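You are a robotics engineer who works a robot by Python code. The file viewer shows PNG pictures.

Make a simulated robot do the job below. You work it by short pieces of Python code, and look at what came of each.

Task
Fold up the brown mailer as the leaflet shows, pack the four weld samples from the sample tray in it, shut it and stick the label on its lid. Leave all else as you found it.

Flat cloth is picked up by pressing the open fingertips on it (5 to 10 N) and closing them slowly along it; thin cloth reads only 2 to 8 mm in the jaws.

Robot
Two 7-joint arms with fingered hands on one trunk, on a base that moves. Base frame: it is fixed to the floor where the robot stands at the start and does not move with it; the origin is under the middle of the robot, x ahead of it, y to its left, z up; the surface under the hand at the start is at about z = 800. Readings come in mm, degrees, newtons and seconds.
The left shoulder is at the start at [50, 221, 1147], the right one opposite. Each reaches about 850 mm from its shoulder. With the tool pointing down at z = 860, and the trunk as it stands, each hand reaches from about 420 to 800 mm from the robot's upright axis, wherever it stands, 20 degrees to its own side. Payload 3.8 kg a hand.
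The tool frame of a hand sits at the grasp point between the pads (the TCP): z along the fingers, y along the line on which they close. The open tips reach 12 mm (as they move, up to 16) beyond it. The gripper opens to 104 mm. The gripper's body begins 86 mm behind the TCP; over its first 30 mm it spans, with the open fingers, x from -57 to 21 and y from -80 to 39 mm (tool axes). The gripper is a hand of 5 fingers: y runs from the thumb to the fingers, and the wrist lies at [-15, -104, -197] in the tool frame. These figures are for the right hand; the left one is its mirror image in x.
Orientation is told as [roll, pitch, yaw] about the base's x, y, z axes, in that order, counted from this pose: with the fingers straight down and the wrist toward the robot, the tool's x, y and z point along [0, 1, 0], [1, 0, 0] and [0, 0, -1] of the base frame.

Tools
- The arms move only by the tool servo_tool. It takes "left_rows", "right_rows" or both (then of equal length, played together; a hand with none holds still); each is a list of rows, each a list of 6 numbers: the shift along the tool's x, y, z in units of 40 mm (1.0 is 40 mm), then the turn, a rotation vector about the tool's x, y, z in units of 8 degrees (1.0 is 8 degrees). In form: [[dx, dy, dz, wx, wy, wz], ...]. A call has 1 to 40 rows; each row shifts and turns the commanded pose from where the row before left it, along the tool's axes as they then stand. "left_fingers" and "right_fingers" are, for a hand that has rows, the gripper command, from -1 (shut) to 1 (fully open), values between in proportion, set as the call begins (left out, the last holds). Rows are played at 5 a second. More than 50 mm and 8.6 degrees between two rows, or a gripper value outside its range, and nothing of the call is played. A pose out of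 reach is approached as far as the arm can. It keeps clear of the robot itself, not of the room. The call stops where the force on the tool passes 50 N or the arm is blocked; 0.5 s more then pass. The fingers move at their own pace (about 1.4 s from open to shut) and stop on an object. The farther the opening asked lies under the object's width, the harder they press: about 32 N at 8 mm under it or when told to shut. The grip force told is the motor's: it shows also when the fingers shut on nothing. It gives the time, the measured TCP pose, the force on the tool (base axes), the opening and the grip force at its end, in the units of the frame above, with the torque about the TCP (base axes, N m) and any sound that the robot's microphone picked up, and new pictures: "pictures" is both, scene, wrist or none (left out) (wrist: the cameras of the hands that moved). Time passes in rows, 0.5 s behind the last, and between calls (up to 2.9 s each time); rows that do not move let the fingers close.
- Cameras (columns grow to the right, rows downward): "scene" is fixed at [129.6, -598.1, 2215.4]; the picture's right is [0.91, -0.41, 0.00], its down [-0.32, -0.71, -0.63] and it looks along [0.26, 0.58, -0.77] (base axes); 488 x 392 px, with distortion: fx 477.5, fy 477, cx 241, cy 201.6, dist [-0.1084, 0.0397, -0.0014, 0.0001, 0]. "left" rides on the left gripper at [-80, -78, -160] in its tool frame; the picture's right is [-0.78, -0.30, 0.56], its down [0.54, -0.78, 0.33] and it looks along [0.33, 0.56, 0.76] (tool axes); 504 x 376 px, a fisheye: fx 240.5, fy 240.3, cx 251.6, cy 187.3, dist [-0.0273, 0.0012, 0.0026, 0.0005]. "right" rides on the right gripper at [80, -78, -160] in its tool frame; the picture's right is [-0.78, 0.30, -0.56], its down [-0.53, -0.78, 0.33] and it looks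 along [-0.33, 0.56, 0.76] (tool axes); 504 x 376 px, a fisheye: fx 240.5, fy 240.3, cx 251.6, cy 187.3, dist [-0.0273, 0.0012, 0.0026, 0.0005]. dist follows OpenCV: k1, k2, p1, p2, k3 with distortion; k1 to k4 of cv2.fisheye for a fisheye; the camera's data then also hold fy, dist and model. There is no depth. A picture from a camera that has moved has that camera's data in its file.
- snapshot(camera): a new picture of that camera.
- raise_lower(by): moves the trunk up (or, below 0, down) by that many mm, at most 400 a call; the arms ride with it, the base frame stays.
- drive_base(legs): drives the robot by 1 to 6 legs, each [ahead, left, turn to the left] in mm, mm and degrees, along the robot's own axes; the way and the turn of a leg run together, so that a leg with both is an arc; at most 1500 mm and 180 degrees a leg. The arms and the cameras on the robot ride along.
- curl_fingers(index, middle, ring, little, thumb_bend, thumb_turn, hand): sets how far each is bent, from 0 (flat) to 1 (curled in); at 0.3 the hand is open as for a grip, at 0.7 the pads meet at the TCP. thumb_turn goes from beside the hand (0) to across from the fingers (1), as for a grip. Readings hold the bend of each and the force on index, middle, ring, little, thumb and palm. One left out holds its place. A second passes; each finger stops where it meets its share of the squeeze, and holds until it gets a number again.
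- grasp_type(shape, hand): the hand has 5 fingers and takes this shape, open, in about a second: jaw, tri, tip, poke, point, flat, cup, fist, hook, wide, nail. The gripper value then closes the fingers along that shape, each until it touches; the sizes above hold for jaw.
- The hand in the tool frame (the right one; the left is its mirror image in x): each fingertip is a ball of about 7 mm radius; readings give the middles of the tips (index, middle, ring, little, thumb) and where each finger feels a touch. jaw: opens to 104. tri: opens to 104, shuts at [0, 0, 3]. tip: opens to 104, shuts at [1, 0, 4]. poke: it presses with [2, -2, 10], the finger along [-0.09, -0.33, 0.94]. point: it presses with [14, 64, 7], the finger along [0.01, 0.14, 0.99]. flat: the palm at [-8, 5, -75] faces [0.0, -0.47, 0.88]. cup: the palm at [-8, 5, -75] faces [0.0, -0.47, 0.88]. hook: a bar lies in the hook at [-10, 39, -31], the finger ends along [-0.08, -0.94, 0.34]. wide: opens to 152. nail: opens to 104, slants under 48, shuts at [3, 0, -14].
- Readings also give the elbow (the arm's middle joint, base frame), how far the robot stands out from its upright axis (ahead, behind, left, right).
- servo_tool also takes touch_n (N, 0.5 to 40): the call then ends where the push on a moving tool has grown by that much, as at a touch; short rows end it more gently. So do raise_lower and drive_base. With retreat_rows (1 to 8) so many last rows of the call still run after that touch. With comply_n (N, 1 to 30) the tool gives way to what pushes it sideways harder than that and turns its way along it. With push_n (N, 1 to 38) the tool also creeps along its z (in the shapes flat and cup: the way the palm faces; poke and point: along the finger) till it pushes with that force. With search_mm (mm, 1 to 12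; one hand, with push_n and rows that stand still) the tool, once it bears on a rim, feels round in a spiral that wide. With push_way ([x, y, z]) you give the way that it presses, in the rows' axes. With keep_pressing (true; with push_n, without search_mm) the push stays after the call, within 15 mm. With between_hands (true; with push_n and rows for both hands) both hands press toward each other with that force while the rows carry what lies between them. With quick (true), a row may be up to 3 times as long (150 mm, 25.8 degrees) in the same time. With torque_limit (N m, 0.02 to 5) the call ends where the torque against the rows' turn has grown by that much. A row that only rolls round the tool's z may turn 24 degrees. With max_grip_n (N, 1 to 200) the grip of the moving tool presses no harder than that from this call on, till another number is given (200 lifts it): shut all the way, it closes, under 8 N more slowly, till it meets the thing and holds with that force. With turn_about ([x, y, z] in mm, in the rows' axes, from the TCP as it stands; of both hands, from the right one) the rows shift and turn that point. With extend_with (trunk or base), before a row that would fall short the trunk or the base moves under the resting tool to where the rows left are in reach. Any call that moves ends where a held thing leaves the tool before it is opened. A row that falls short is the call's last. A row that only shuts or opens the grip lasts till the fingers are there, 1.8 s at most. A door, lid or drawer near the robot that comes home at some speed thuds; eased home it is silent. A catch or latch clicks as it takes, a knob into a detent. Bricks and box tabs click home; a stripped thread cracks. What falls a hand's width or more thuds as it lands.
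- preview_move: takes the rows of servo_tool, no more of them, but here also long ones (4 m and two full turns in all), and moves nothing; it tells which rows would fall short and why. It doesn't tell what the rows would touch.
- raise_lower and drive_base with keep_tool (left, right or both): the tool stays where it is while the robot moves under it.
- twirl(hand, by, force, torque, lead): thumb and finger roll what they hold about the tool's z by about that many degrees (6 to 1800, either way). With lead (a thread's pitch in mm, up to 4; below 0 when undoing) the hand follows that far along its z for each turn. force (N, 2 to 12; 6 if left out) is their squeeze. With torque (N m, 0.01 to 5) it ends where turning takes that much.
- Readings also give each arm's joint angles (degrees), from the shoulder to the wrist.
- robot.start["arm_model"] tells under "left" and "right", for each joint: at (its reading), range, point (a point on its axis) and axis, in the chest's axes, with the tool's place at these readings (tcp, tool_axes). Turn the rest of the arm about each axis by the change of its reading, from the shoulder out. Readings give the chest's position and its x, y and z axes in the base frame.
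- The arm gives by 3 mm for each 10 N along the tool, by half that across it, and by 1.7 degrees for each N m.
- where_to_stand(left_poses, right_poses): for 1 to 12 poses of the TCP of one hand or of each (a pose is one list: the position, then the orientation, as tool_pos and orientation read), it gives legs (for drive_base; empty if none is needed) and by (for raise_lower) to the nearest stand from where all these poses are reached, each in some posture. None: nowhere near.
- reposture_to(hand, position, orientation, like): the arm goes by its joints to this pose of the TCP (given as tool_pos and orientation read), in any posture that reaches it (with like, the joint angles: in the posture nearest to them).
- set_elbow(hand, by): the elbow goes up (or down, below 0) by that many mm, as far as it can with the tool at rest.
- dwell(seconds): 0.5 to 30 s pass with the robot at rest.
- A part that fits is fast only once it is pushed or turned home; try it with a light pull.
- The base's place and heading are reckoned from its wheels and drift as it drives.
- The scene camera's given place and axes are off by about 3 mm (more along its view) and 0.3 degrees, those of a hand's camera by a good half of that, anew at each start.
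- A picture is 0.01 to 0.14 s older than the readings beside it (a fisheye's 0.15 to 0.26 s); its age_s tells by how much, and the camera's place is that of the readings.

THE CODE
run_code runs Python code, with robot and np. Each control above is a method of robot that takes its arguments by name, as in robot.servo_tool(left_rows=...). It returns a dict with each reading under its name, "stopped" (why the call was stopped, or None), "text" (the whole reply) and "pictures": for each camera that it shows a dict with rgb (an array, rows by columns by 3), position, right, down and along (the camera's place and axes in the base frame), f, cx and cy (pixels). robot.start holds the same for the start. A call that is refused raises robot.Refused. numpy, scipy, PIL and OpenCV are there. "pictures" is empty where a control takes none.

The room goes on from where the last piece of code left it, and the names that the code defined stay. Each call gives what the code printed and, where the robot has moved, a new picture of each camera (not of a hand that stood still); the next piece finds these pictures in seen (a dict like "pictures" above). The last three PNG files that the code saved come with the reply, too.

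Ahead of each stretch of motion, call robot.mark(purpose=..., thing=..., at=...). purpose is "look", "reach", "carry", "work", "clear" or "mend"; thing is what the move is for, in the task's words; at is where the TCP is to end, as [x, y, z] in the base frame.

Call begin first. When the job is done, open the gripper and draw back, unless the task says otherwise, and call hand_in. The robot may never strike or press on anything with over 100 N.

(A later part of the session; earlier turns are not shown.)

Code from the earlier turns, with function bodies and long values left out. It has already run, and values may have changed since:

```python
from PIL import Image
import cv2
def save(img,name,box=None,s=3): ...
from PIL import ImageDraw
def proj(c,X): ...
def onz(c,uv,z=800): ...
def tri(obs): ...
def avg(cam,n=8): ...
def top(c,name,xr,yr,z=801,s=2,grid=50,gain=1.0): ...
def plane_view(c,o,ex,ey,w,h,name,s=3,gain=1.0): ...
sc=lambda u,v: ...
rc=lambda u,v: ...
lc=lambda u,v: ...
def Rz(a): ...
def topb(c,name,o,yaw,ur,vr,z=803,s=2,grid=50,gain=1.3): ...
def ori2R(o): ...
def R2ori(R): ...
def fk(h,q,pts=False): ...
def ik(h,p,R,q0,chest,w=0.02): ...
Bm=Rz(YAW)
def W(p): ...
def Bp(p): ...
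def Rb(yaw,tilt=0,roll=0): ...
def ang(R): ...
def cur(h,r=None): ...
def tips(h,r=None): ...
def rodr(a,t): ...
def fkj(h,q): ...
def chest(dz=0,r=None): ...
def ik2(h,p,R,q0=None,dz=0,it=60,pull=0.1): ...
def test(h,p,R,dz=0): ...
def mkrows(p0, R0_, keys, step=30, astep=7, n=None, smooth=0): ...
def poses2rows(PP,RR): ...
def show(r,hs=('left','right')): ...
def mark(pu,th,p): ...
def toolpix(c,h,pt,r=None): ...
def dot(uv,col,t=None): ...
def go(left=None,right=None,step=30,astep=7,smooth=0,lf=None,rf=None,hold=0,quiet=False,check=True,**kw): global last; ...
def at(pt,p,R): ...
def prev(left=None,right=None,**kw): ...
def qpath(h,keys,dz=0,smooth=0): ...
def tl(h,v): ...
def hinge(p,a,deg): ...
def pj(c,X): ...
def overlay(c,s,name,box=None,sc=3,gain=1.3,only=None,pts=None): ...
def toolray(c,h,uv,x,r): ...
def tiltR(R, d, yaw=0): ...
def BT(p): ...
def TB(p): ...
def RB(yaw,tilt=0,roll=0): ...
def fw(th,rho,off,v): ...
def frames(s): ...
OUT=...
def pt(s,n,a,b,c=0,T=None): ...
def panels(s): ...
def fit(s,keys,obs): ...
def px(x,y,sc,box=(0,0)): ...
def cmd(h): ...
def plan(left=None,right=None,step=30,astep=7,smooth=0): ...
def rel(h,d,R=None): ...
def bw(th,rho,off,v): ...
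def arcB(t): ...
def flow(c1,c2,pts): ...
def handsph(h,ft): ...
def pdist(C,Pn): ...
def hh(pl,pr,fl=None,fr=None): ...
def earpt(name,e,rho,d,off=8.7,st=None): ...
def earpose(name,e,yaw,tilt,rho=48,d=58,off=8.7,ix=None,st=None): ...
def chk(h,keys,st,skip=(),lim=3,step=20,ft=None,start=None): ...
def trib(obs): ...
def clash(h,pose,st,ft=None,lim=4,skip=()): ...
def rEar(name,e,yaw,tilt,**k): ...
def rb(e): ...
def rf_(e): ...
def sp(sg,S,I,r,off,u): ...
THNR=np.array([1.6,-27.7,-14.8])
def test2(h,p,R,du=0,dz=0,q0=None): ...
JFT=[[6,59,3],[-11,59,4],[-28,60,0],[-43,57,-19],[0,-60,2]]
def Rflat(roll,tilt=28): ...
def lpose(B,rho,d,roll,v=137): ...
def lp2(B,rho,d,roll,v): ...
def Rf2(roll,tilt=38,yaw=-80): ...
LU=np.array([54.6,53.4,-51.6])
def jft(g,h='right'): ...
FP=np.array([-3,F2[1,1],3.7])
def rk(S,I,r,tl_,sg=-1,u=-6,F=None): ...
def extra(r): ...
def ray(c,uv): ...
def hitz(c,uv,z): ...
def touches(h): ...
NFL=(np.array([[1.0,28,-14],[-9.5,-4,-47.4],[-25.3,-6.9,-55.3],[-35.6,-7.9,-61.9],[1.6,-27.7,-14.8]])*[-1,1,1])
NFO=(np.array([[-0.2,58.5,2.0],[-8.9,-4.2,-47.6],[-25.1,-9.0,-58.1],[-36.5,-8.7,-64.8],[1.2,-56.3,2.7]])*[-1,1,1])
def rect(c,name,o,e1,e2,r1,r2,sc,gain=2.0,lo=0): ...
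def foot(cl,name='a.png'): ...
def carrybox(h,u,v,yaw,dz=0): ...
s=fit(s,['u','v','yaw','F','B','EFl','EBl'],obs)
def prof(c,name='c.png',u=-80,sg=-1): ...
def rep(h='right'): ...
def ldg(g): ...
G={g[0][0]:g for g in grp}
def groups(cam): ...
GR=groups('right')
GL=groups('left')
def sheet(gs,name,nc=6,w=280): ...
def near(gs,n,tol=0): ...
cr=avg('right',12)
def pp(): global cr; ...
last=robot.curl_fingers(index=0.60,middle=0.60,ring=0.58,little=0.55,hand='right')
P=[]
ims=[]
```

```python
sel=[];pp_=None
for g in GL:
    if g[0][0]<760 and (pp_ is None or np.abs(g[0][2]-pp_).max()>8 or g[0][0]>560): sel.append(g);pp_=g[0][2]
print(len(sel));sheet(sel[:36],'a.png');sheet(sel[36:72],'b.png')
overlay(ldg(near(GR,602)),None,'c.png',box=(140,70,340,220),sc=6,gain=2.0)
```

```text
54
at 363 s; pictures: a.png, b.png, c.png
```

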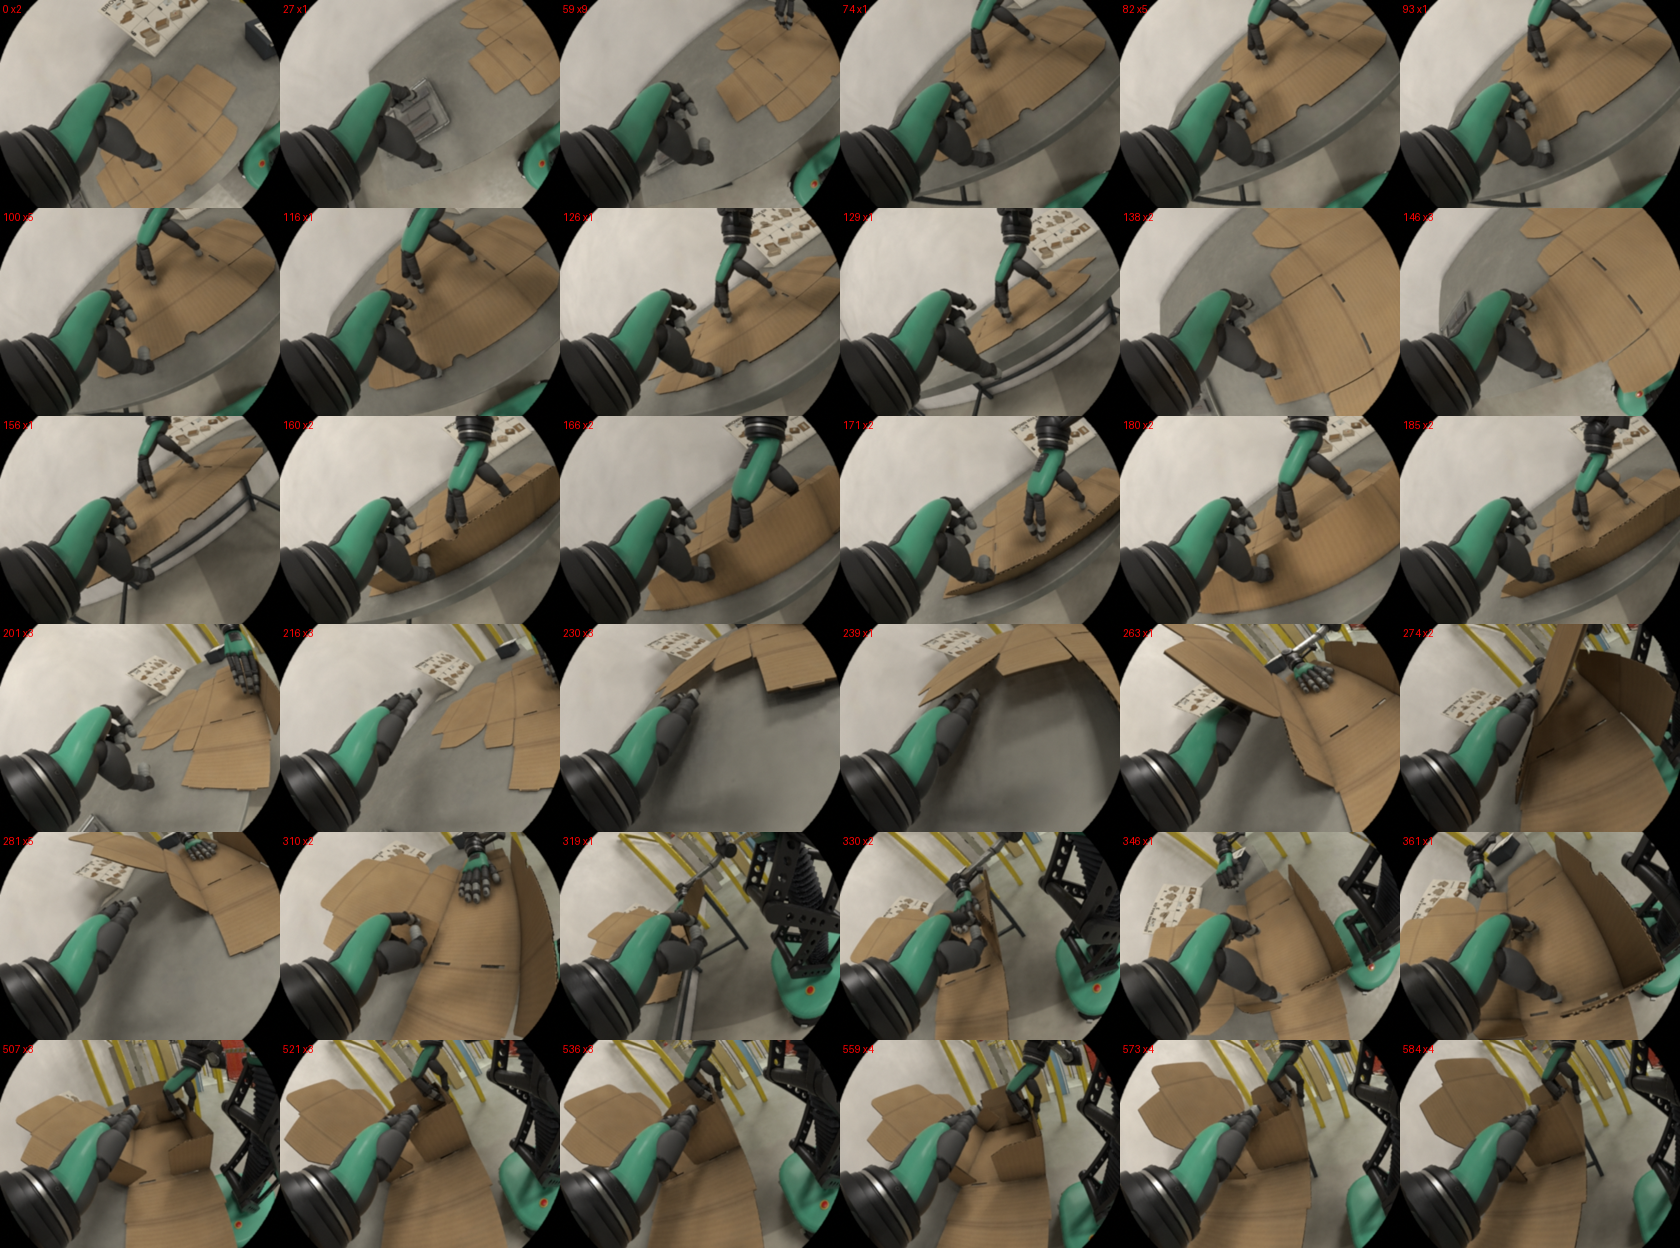

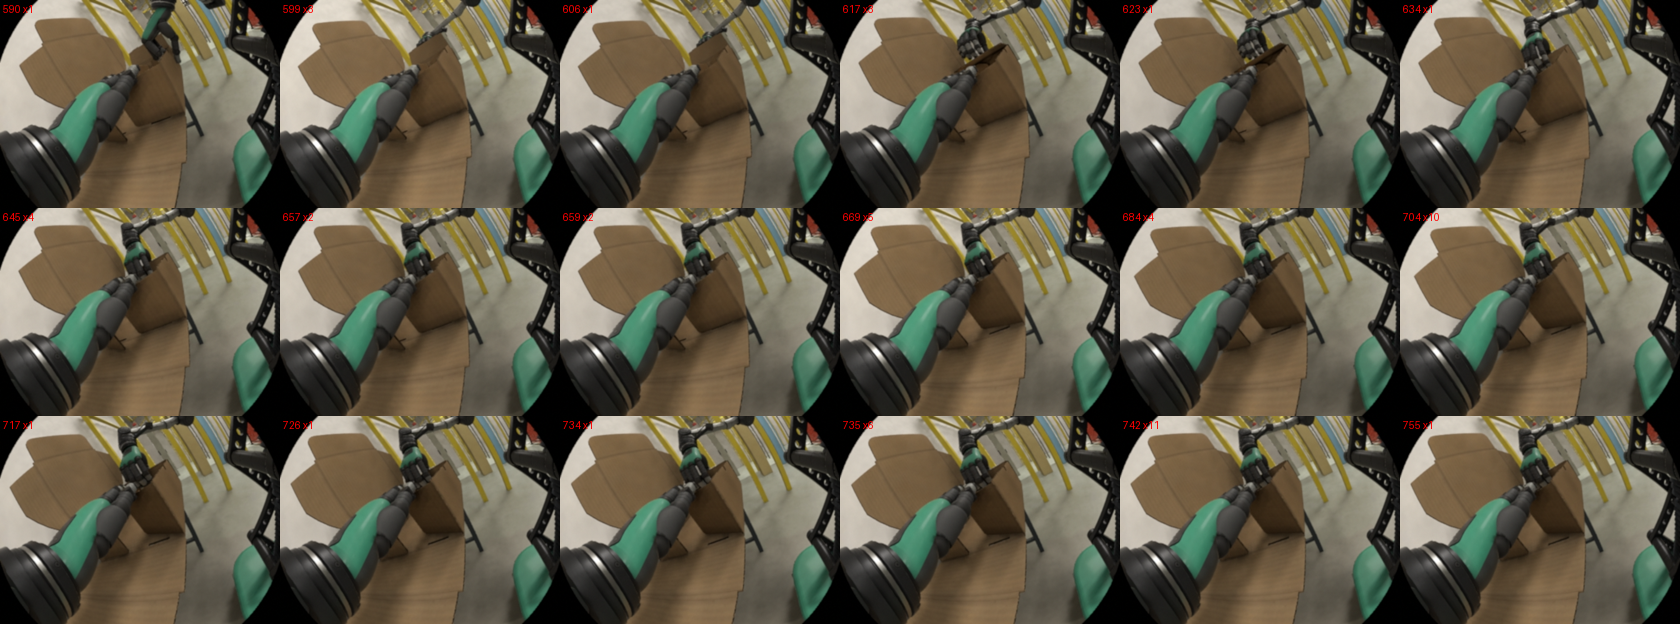

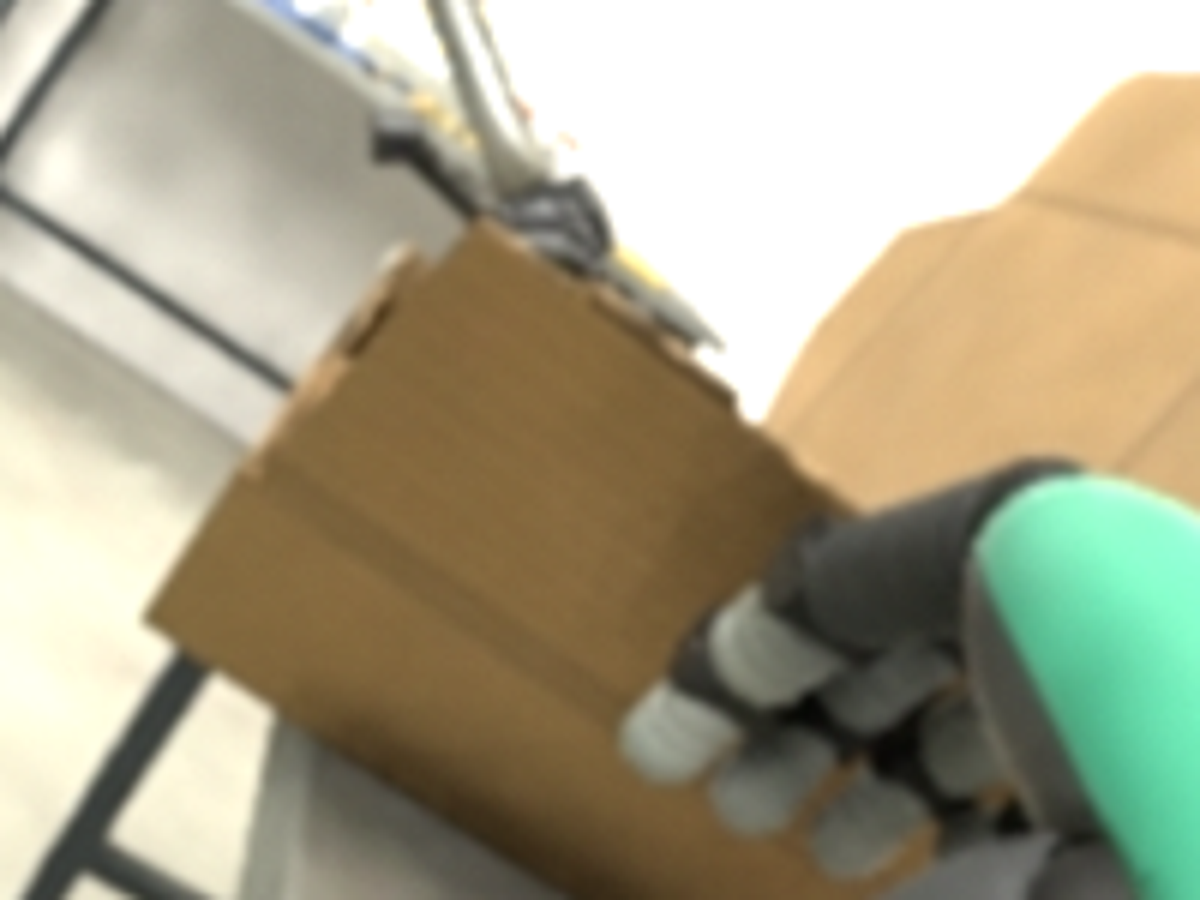

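```python
def zoom(c,box,sc,name,top=200,gam=0.8):
    a=cv2.resize(c['rgb'][box[1]:box[3],box[0]:box[2]].astype(np.float32),None,fx=sc,fy=sc,interpolation=cv2.INTER_LANCZOS4)
    Image.fromarray(np.clip((np.clip(a,0,None)/top)**gam*255,0,255).astype(np.uint8)).save(name)
zoom(ldg(near(GR,602)),(215,95,295,155),15,'a.png',top=150)
zoom(ldg(near(GL,230)),(360,80,504,135),10,'b.png',top=180)
zoom(ldg(near(GR,345)),(70,215,250,275),8,'c.png',top=180)
```

```text
at 363 s; pictures: a.png, b.png, c.png
```

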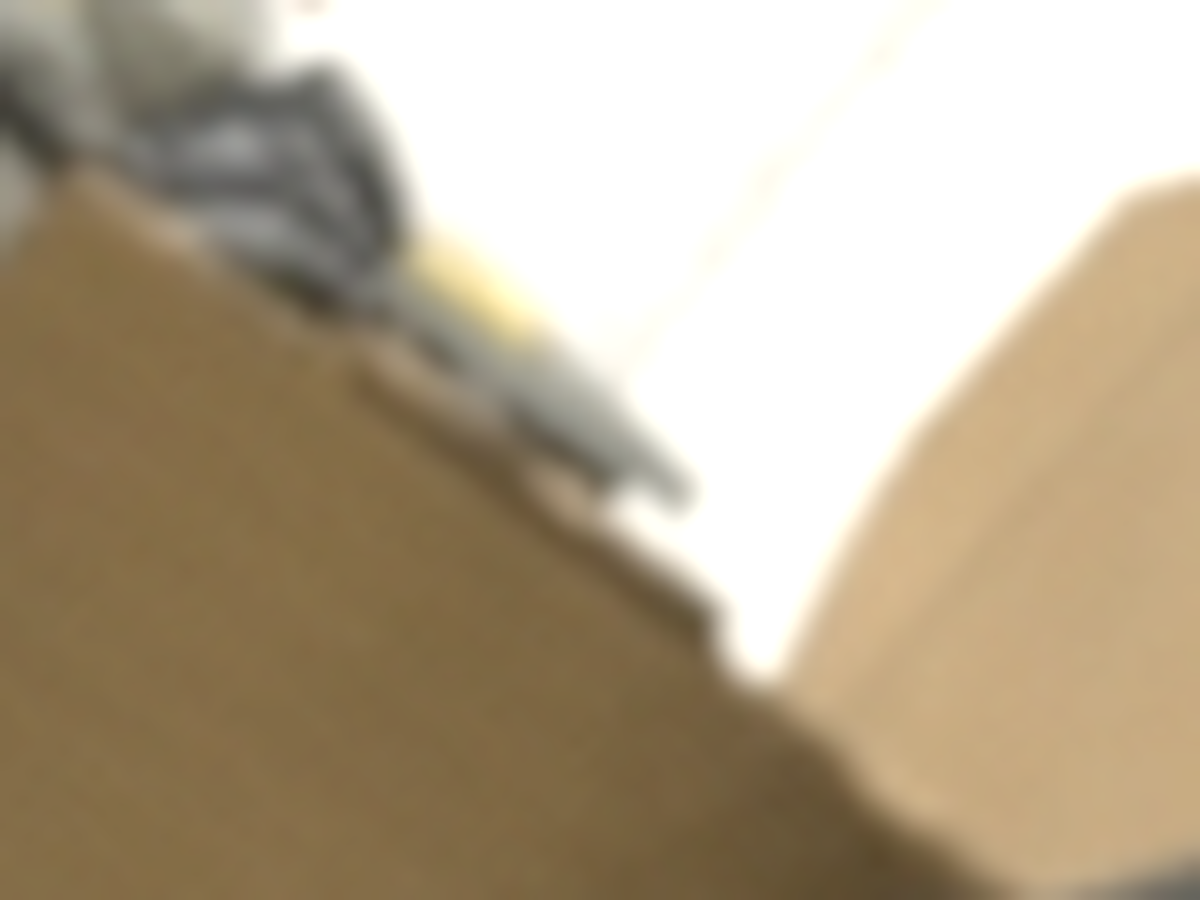

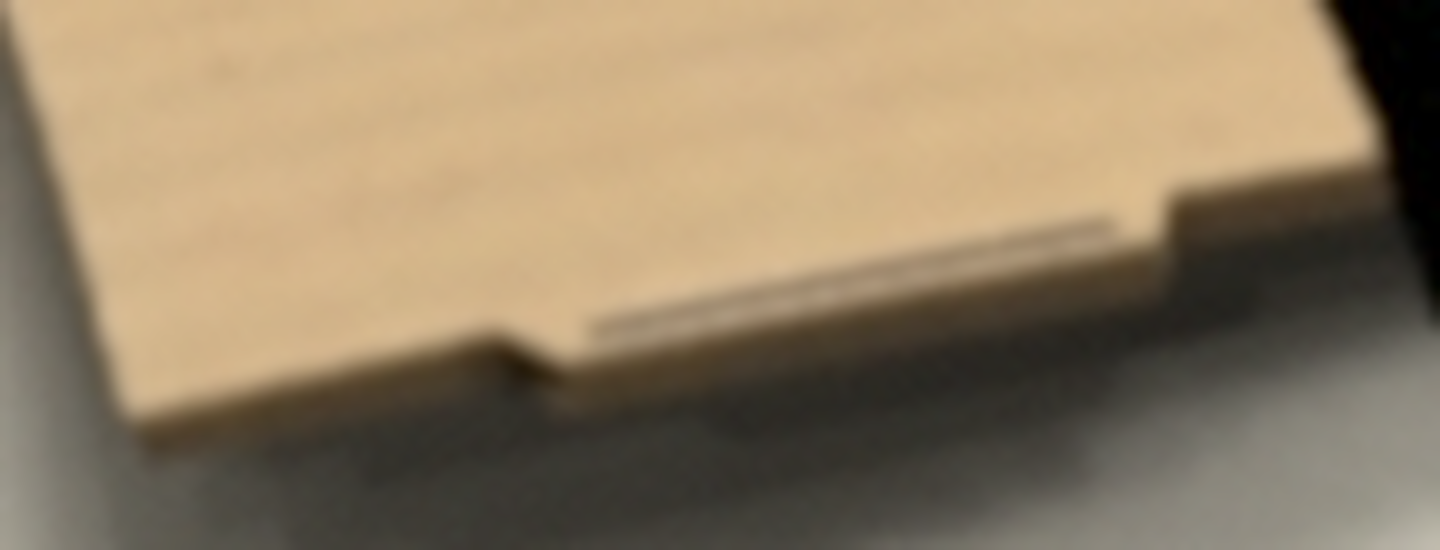

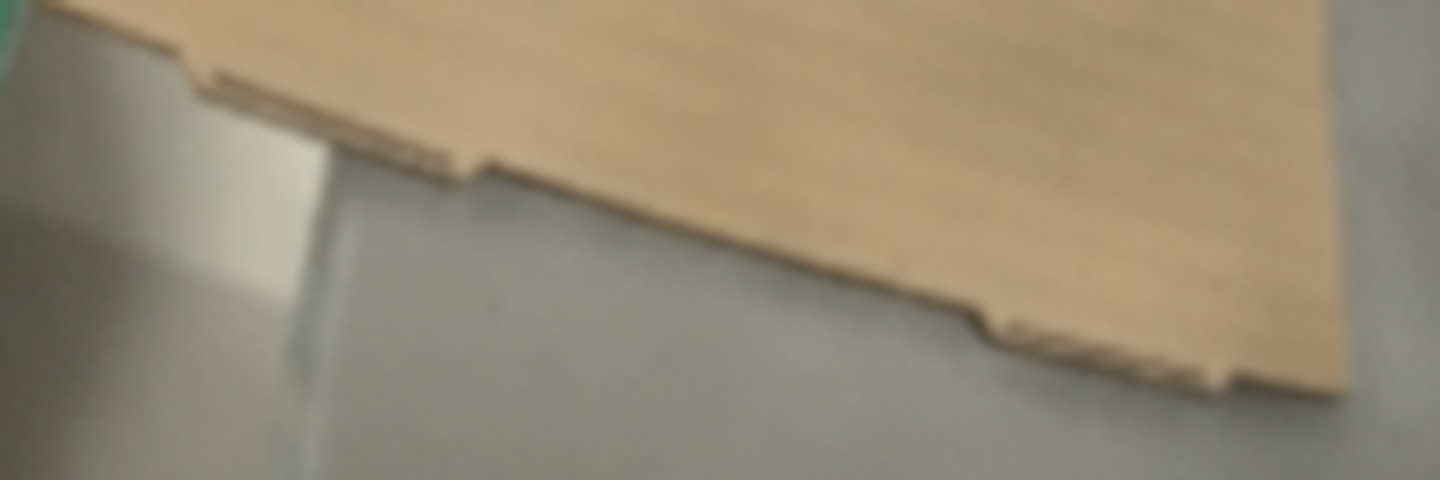

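```python
def topv(c,name,u0,u1,v0,v1,sc=6,z=3.3,top=200,lo=60):
    a=np.arange(v1,v0,-1/sc);b=np.arange(u1,u0,-1/sc);A,B_=np.meshgrid(a,b)
    X=np.stack([B_,A,np.full_like(A,z)],-1)
    uv=pj(c,X.reshape(-1,3)).reshape(X.shape[0],X.shape[1],2).astype(np.float32)
    im=cv2.remap(c['rgb'].astype(np.float32),uv[...,0],uv[...,1],cv2.INTER_LANCZOS4)
    I=Image.fromarray(np.clip((im-lo)/(top-lo)*255,0,255).astype(np.uint8));D=ImageDraw.Draw(I)
    for v in range(int(np.ceil(v0/10)*10),int(v1),10): D.line([(v1-v)*sc,0,(v1-v)*sc,8],fill=(0,255,255));D.text(((v1-v)*sc-8,10),str(v),fill=(255,255,0))
    for u in range(int(np.ceil(u0/20)*20),int(u1),20): D.text((2,(u1-u)*sc-5),str(u),fill=(255,255,0))
    I.save(name);return im
cA=ldg(near(GL,281));print(len(near(GL,281)),Bp(cA['position']))
topv(cA,'a.png',-200,-20,90,310,top=170)
cB=ldg(near(GR,345));print(len(near(GR,345)),Bp(cB['position']))
topv(cB,'b.png',-260,-60,-320,-100,top=170)
cC=ldg(near(GR,361));print(len(near(GR,361)),Bp(cC['position']))
topv(cC,'c.png',-260,-60,-320,-100,top=170);
```

```text
11 [-74.80316221 366.00412146 149.4       ]
3 [-217.8896886  -377.36260228  162.7       ]
1 [-124.48073659 -358.09351602  119.7       ]
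at 363 s; pictures: a.png, b.png, c.png
```

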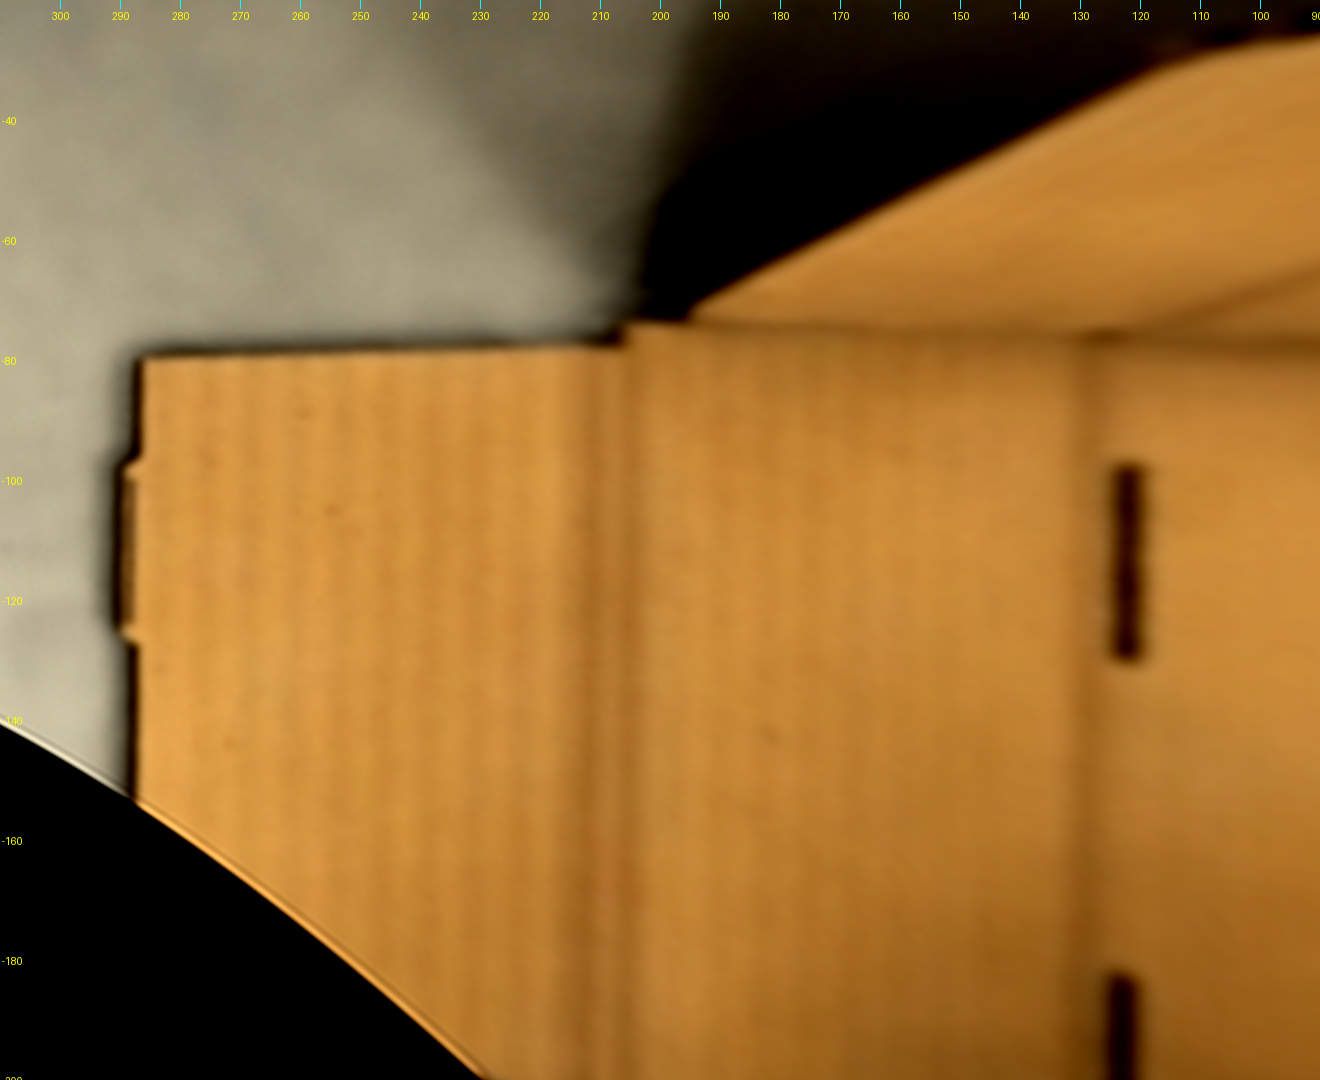

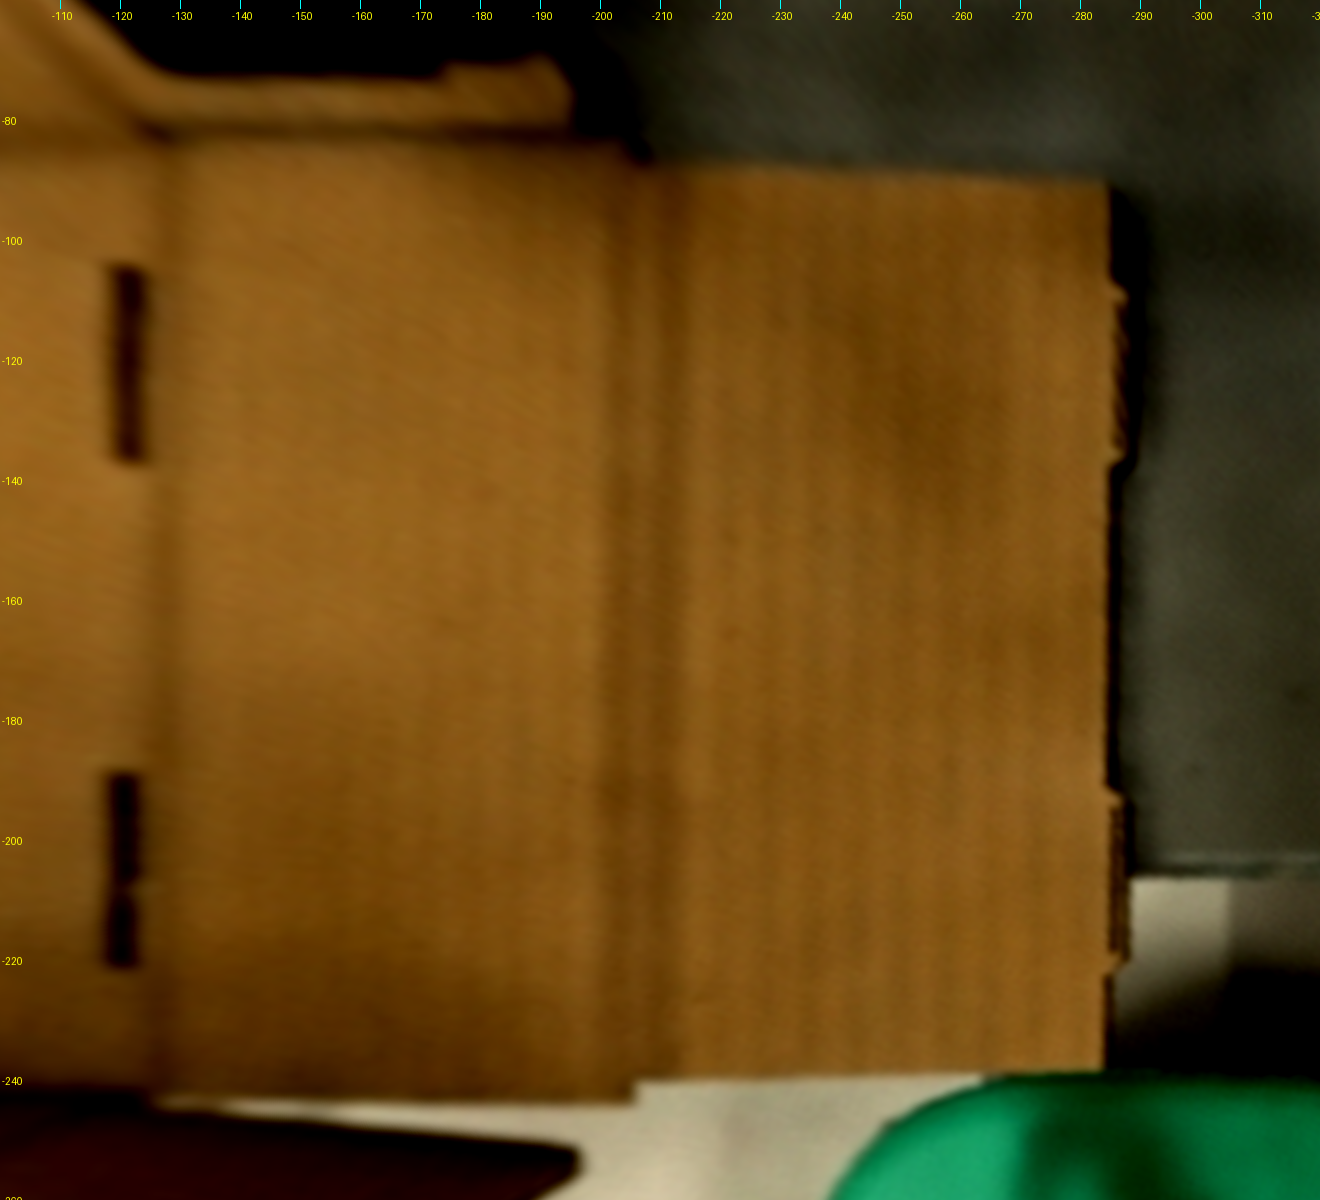

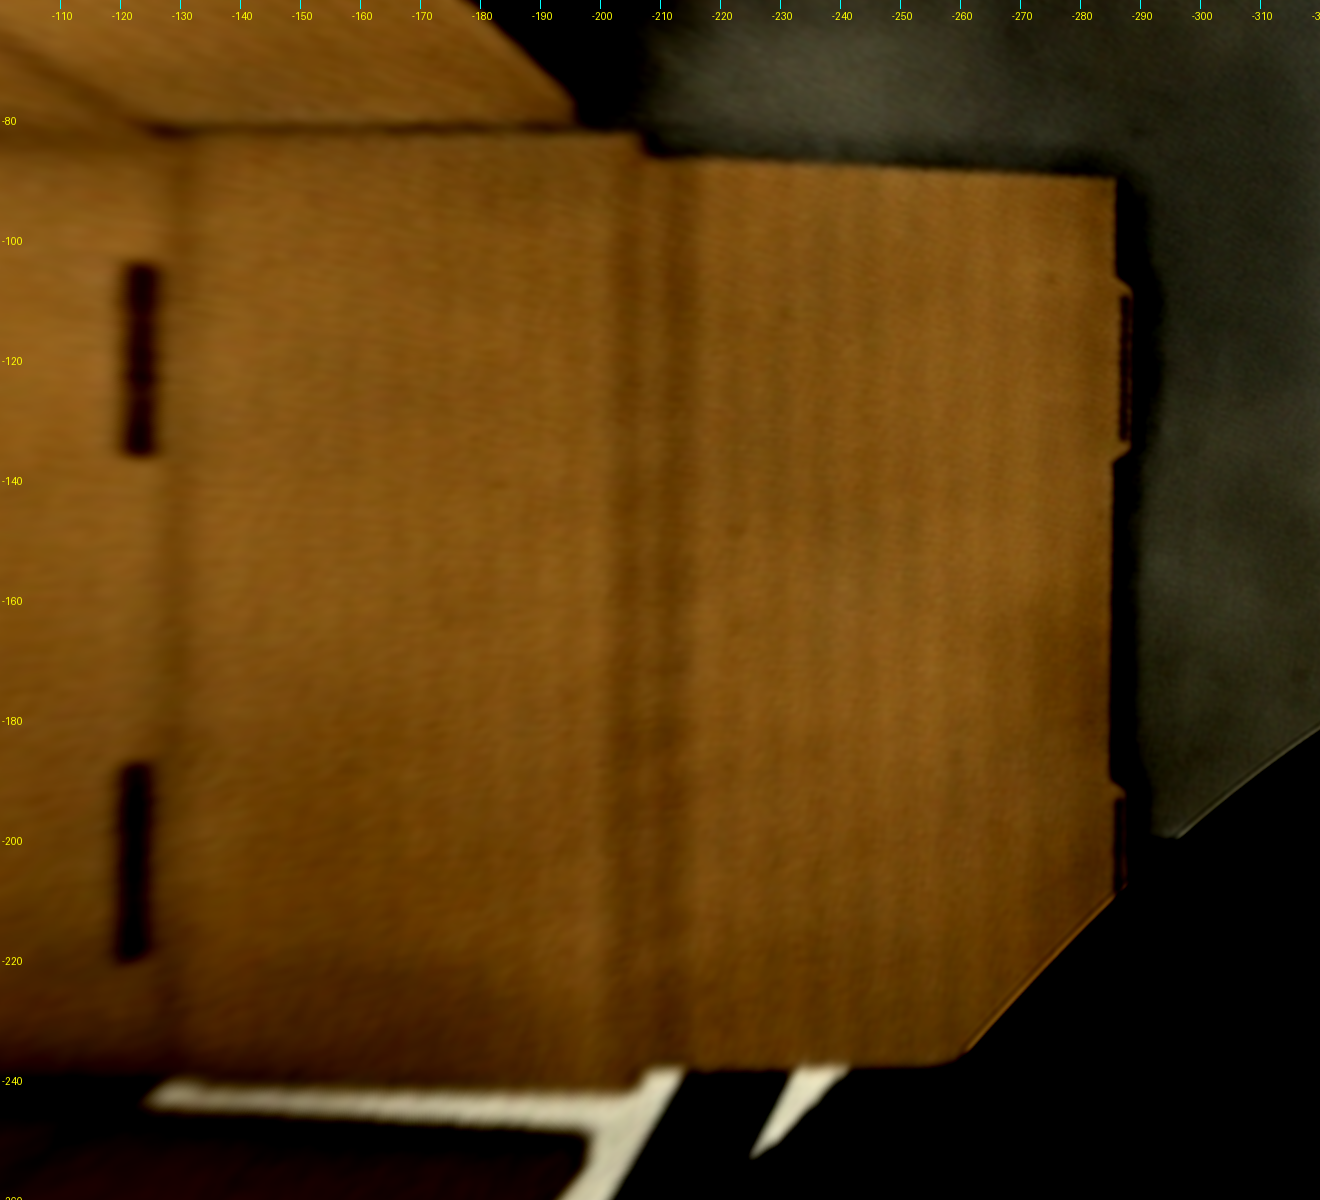

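```python
last=robot.dwell(seconds=0.5);rep()
cr=avg('right',12)
im=rect(cr,'a.png',(-82,0,0),(0,1.0,0),(0,0,1),(-150,-40),(-10,95),10,gain=1.9)
overlay(cr,s,'b.png',box=(100,0,400,280),sc=4,gain=1.5,only=['base','F','Sr','B'])
```

```text
[] [0.62, 0.62, 0.57, 0.55, 0.63, 1.0] [1.1, 0.0, 0.1, 0.1, 9.0, 5.0] [[42.3, -107.3, 23.8], None, None, None, [42.6, -126.5, 28.7]] F [ 1.9 -4.1 -0.8] TCP [  42.6 -120.6   29.9] L [-2.2, 0.6, 14.6]
at 363 s; pictures: scene, a.png, b.png
```

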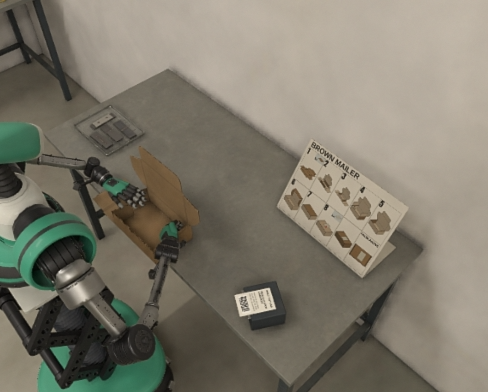

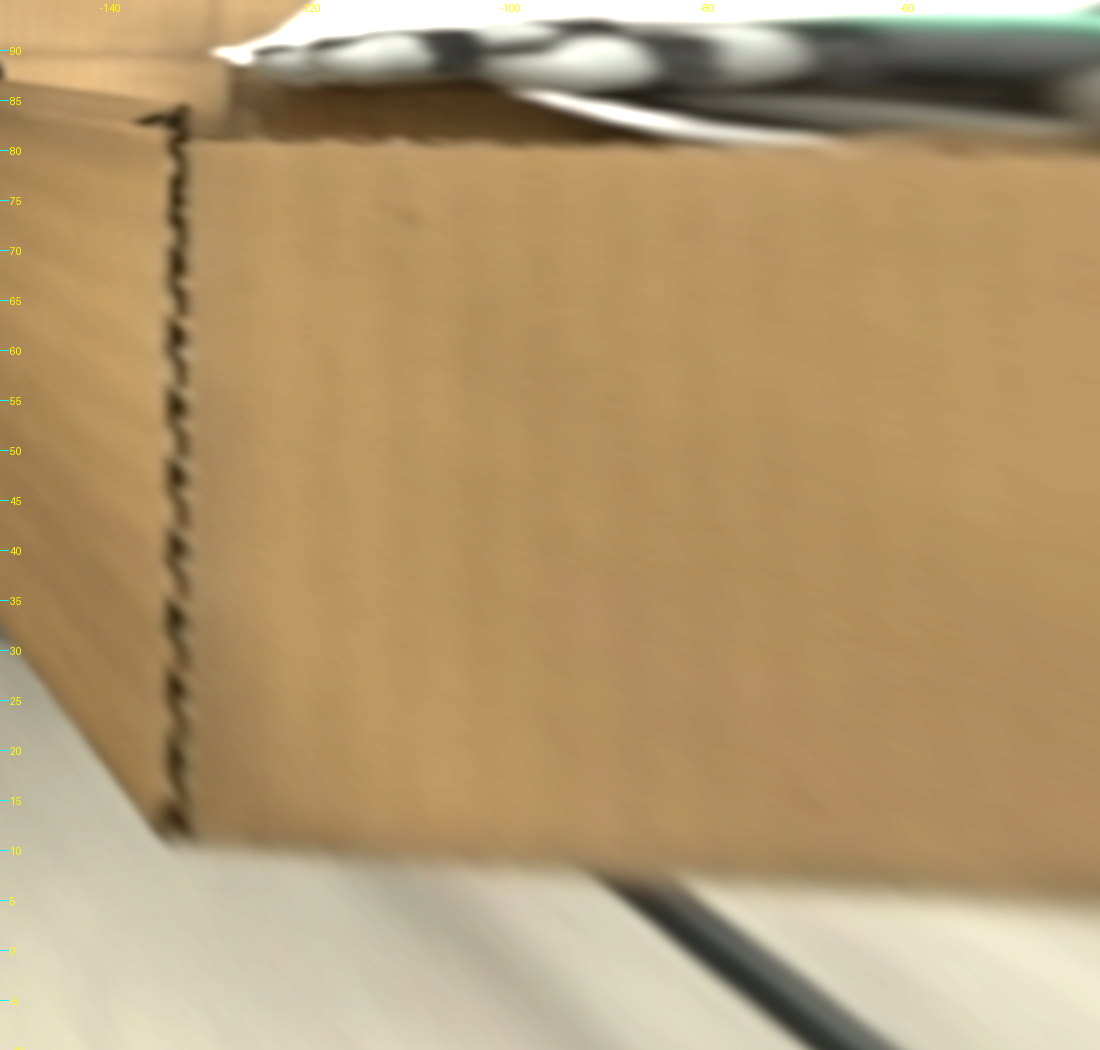

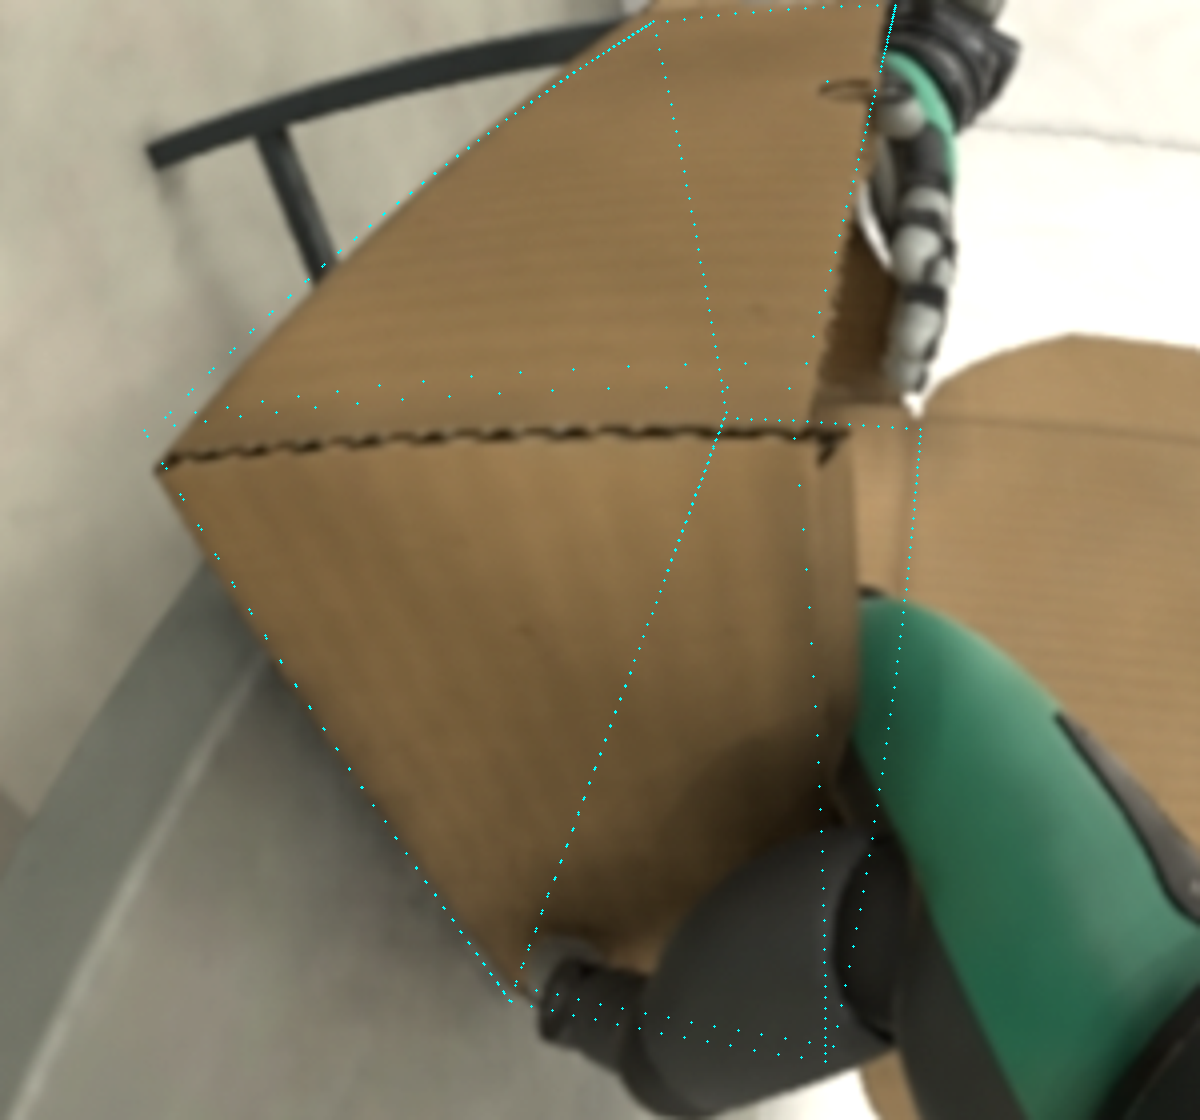

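```python
LOG=[]
def rep(h='right'):
    e=extra(last)
    if e: LOG.append((last['t'],e))
    print(e or '',last[h+'_bend'],last[h+'_finger forces'],'gap',last[h+'_finger_gap'],[x for x in touches(h) if x],'F',np.round(Bm.T@np.array(last.get(h+'_mean force',last[h+'_ft_force'])),1),'TCP',TB(cur(h)[0]).round(1))
go(right=[rel('right',(0,-1.5,-4))],step=2,hold=1,quiet=True);rep()
for b in (0.66,0.68,0.695,0.71,0.725):
    last=robot.curl_fingers(index=b,hand='right');rep();print('   ',last['right_fingertips'][0],last['right_fingertips'][4])
    if extra(last): break
```

```text
[0.62, 0.62, 0.57, 0.55, 0.63, 1.0] [1.4, 0.0, 0.0, 0.0, 8.0, 6.0] gap 15.1 [[42.0, -108.0, 22.0], [42.6, -125.2, 26.0]] F [ 1.4 -1.9  1.4] TCP [  41.9 -120.7   27.7]
 [0.62, 0.62, 0.57, 0.55, 0.63, 1.0] [1.3, 0.1, 0.0, 0.0, 7.9, 5.9] gap 14.2 [[40.1, -109.0, 21.2], [41.3, -125.8, 26.4]] F [ 1.9 -2.   0.8] TCP [  42.1 -120.8   27.8]
    [5.5, 17.8, 3.9] [0.7, -10.4, 0.8]
 [0.63, 0.62, 0.57, 0.55, 0.63, 1.0] [1.3, 0.0, 0.0, 0.0, 7.7, 5.9] gap 12.9 [[40.8, -109.6, 19.8], [42.3, -125.8, 27.1]] F [ 2.4 -1.7  1. ] TCP [  42.  -120.9   27.9]
    [7.0, 16.0, 4.2] [0.7, -10.4, 0.8]
 [0.63, 0.62, 0.57, 0.55, 0.63, 1.0] [1.4, 0.0, 0.0, 0.1, 8.0, 5.8] gap 11.4 [[40.3, -111.0, 19.7], [42.6, -125.6, 27.0]] F [ 2.2 -1.4  0.8] TCP [  41.9 -120.7   27.9]
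    [6.9, 14.7, 4.1] [0.7, -10.4, 0.8]
 [0.64, 0.62, 0.57, 0.55, 0.63, 1.0] [1.4, 0.1, 0.0, 0.0, 8.0, 5.8] gap 10.6 [[39.7, -112.7, 19.9], [42.5, -125.6, 26.7]] F [ 1.7 -2.   1. ] TCP [  41.9 -120.6   27.9]
    [7.3, 14.4, 4.9] [0.7, -10.4, 0.8]
 [0.67, 0.62, 0.57, 0.55, 0.63, 1.0] [1.5, 0.1, 0.0, 0.0, 8.5, 6.4] gap 7.1 [[40.4, -115.0, 21.2], [41.1, -125.9, 26.5]] F [ 2.2 -1.6  0.6] TCP [  41.8 -120.7   27.8]
    [5.5, 11.5, 4.3] [0.7, -10.4, 0.8]
at 371 s; pictures: scene, right
```

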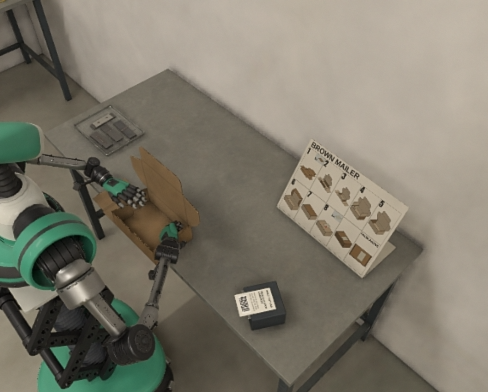

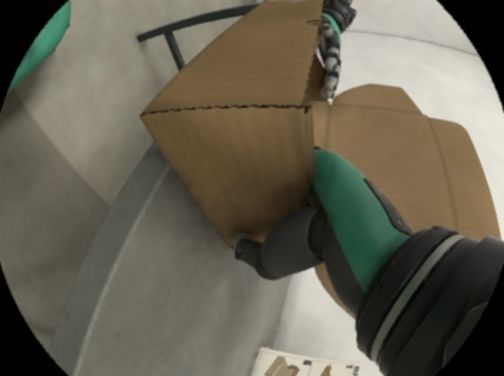

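```python
last=robot.dwell(seconds=0.5);rep();print('   ',last['right_fingertips'][0],last['right_fingertips'][4])
last=robot.curl_fingers(index=0.745,middle=0.70,hand='right');rep();print('   ',last['right_fingertips'][0],last['right_fingertips'][4])
last=robot.dwell(seconds=0.5);rep();print('   ',last['right_fingertips'][0],last['right_fingertips'][4])
```

```text
[0.67, 0.62, 0.57, 0.55, 0.63, 1.0] [1.6, 0.0, 0.0, 0.0, 8.6, 6.1] gap 7.1 [[40.4, -116.1, 21.4], [41.8, -125.6, 26.5]] F [ 2.1 -1.9  0.8] TCP [  41.8 -120.7   27.8]
    [5.5, 11.5, 4.3] [0.7, -10.4, 0.8]
 [0.69, 0.67, 0.57, 0.55, 0.64, 1.0] [2.6, 0.8, 0.0, 0.0, 9.6, 6.3] gap 5.7 [[39.8, -116.1, 21.5], [53.5, -117.7, 32.8], [41.0, -124.8, 26.9]] F [ 2.7 -1.5  0.7] TCP [  41.7 -120.4   27.7]
    [5.8, 9.0, 3.2] [0.7, -10.4, 0.8]
 [0.7, 0.67, 0.57, 0.55, 0.63, 1.0] [2.6, 0.7, 0.1, 0.1, 10.4, 6.4] gap 5.7 [[39.1, -115.8, 21.9], [53.8, -116.3, 32.8], [41.9, -126.6, 26.3]] F [ 2.  -2.1  1.7] TCP [  41.8 -120.3   27.7]
    [5.8, 9.0, 3.2] [0.7, -10.4, 0.8]
at 373 s; pictures: scene
```

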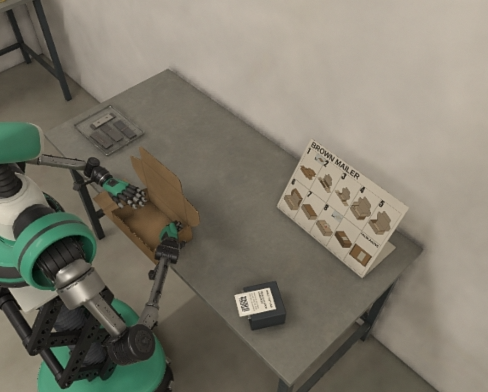

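```python
go(right=[rel('right',(0,0,-9))],step=3,hold=2,quiet=True);rep()
print(THNR,FP,NFL,NFO,JFT,LU);print(OUT.keys(),OUT['Il'],OUT['EFl'],OUT['Dl'],OUT['T'])
```

```text
[0.7, 0.67, 0.57, 0.55, 0.63, 1.0] [2.8, 0.5, 0.0, 0.0, 11.8, 14.4] gap 5.9 [[38.9, -116.6, 19.5], [52.9, -116.6, 30.8], [41.9, -125.7, 25.2]] F [ 0.9 -3.3 16.8] TCP [  41.  -120.1   26. ]
[  1.6 -27.7 -14.8] [-3.  38.2  3.7] [[ -1.   28.  -14. ]
 [  9.5  -4.  -47.4]
 [ 25.3  -6.9 -55.3]
 [ 35.6  -7.9 -61.9]
 [ -1.6 -27.7 -14.8]] [[  0.2  58.5   2. ]
 [  8.9  -4.2 -47.6]
 [ 25.1  -9.  -58.1]
 [ 36.5  -8.7 -64.8]
 [ -1.2 -56.3   2.7]] [[6, 59, 3], [-11, 59, 4], [-28, 60, 0], [-43, 57, -19], [0, -60, 2]] [ 54.6  53.4 -51.6]
dict_keys(['base', 'F', 'B', 'L', 'T', 'EFl', 'EBl', 'Dl', 'Sl', 'stl', 'Il', 'EFr', 'EBr', 'Dr', 'Sr', 'str', 'Ir']) [(-79, 211), (-76, 286), (76, 286), (79, 211)] [(-84, 121), (-84, 199), (-142, 199), (-154, 175), (-157, 121)] [(161, 114), (165, 130), (177, 148), (198, 167), (227, 184), (287, 184), (311, 114)] [(318, -111), (372, -110), (385, -104), (390, -92), (390, 92), (385, 104), (372, 110), (318, 111)]
at 375 s; pictures: scene
```

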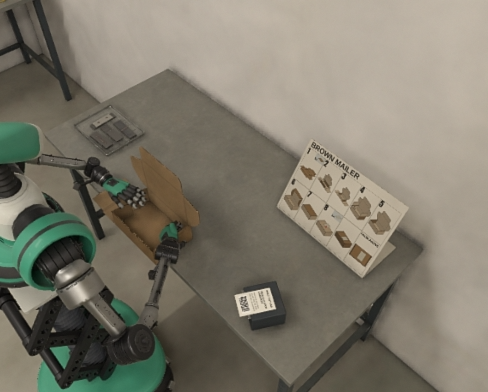

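```python
cs=avg('scene');cl=avg('left')
s.update(Ir=180)
overlay(cl,s,'a.png',box=(150,40,420,376),sc=4,gain=1.6,only=['base','F','Sl','stl','Il','EFl','EBl','slot142','slot1-42','B'])
overlay(cs,s,'b.png',box=(70,110,270,310),sc=5)
```

```text
at 375 s; pictures: a.png, b.png
```

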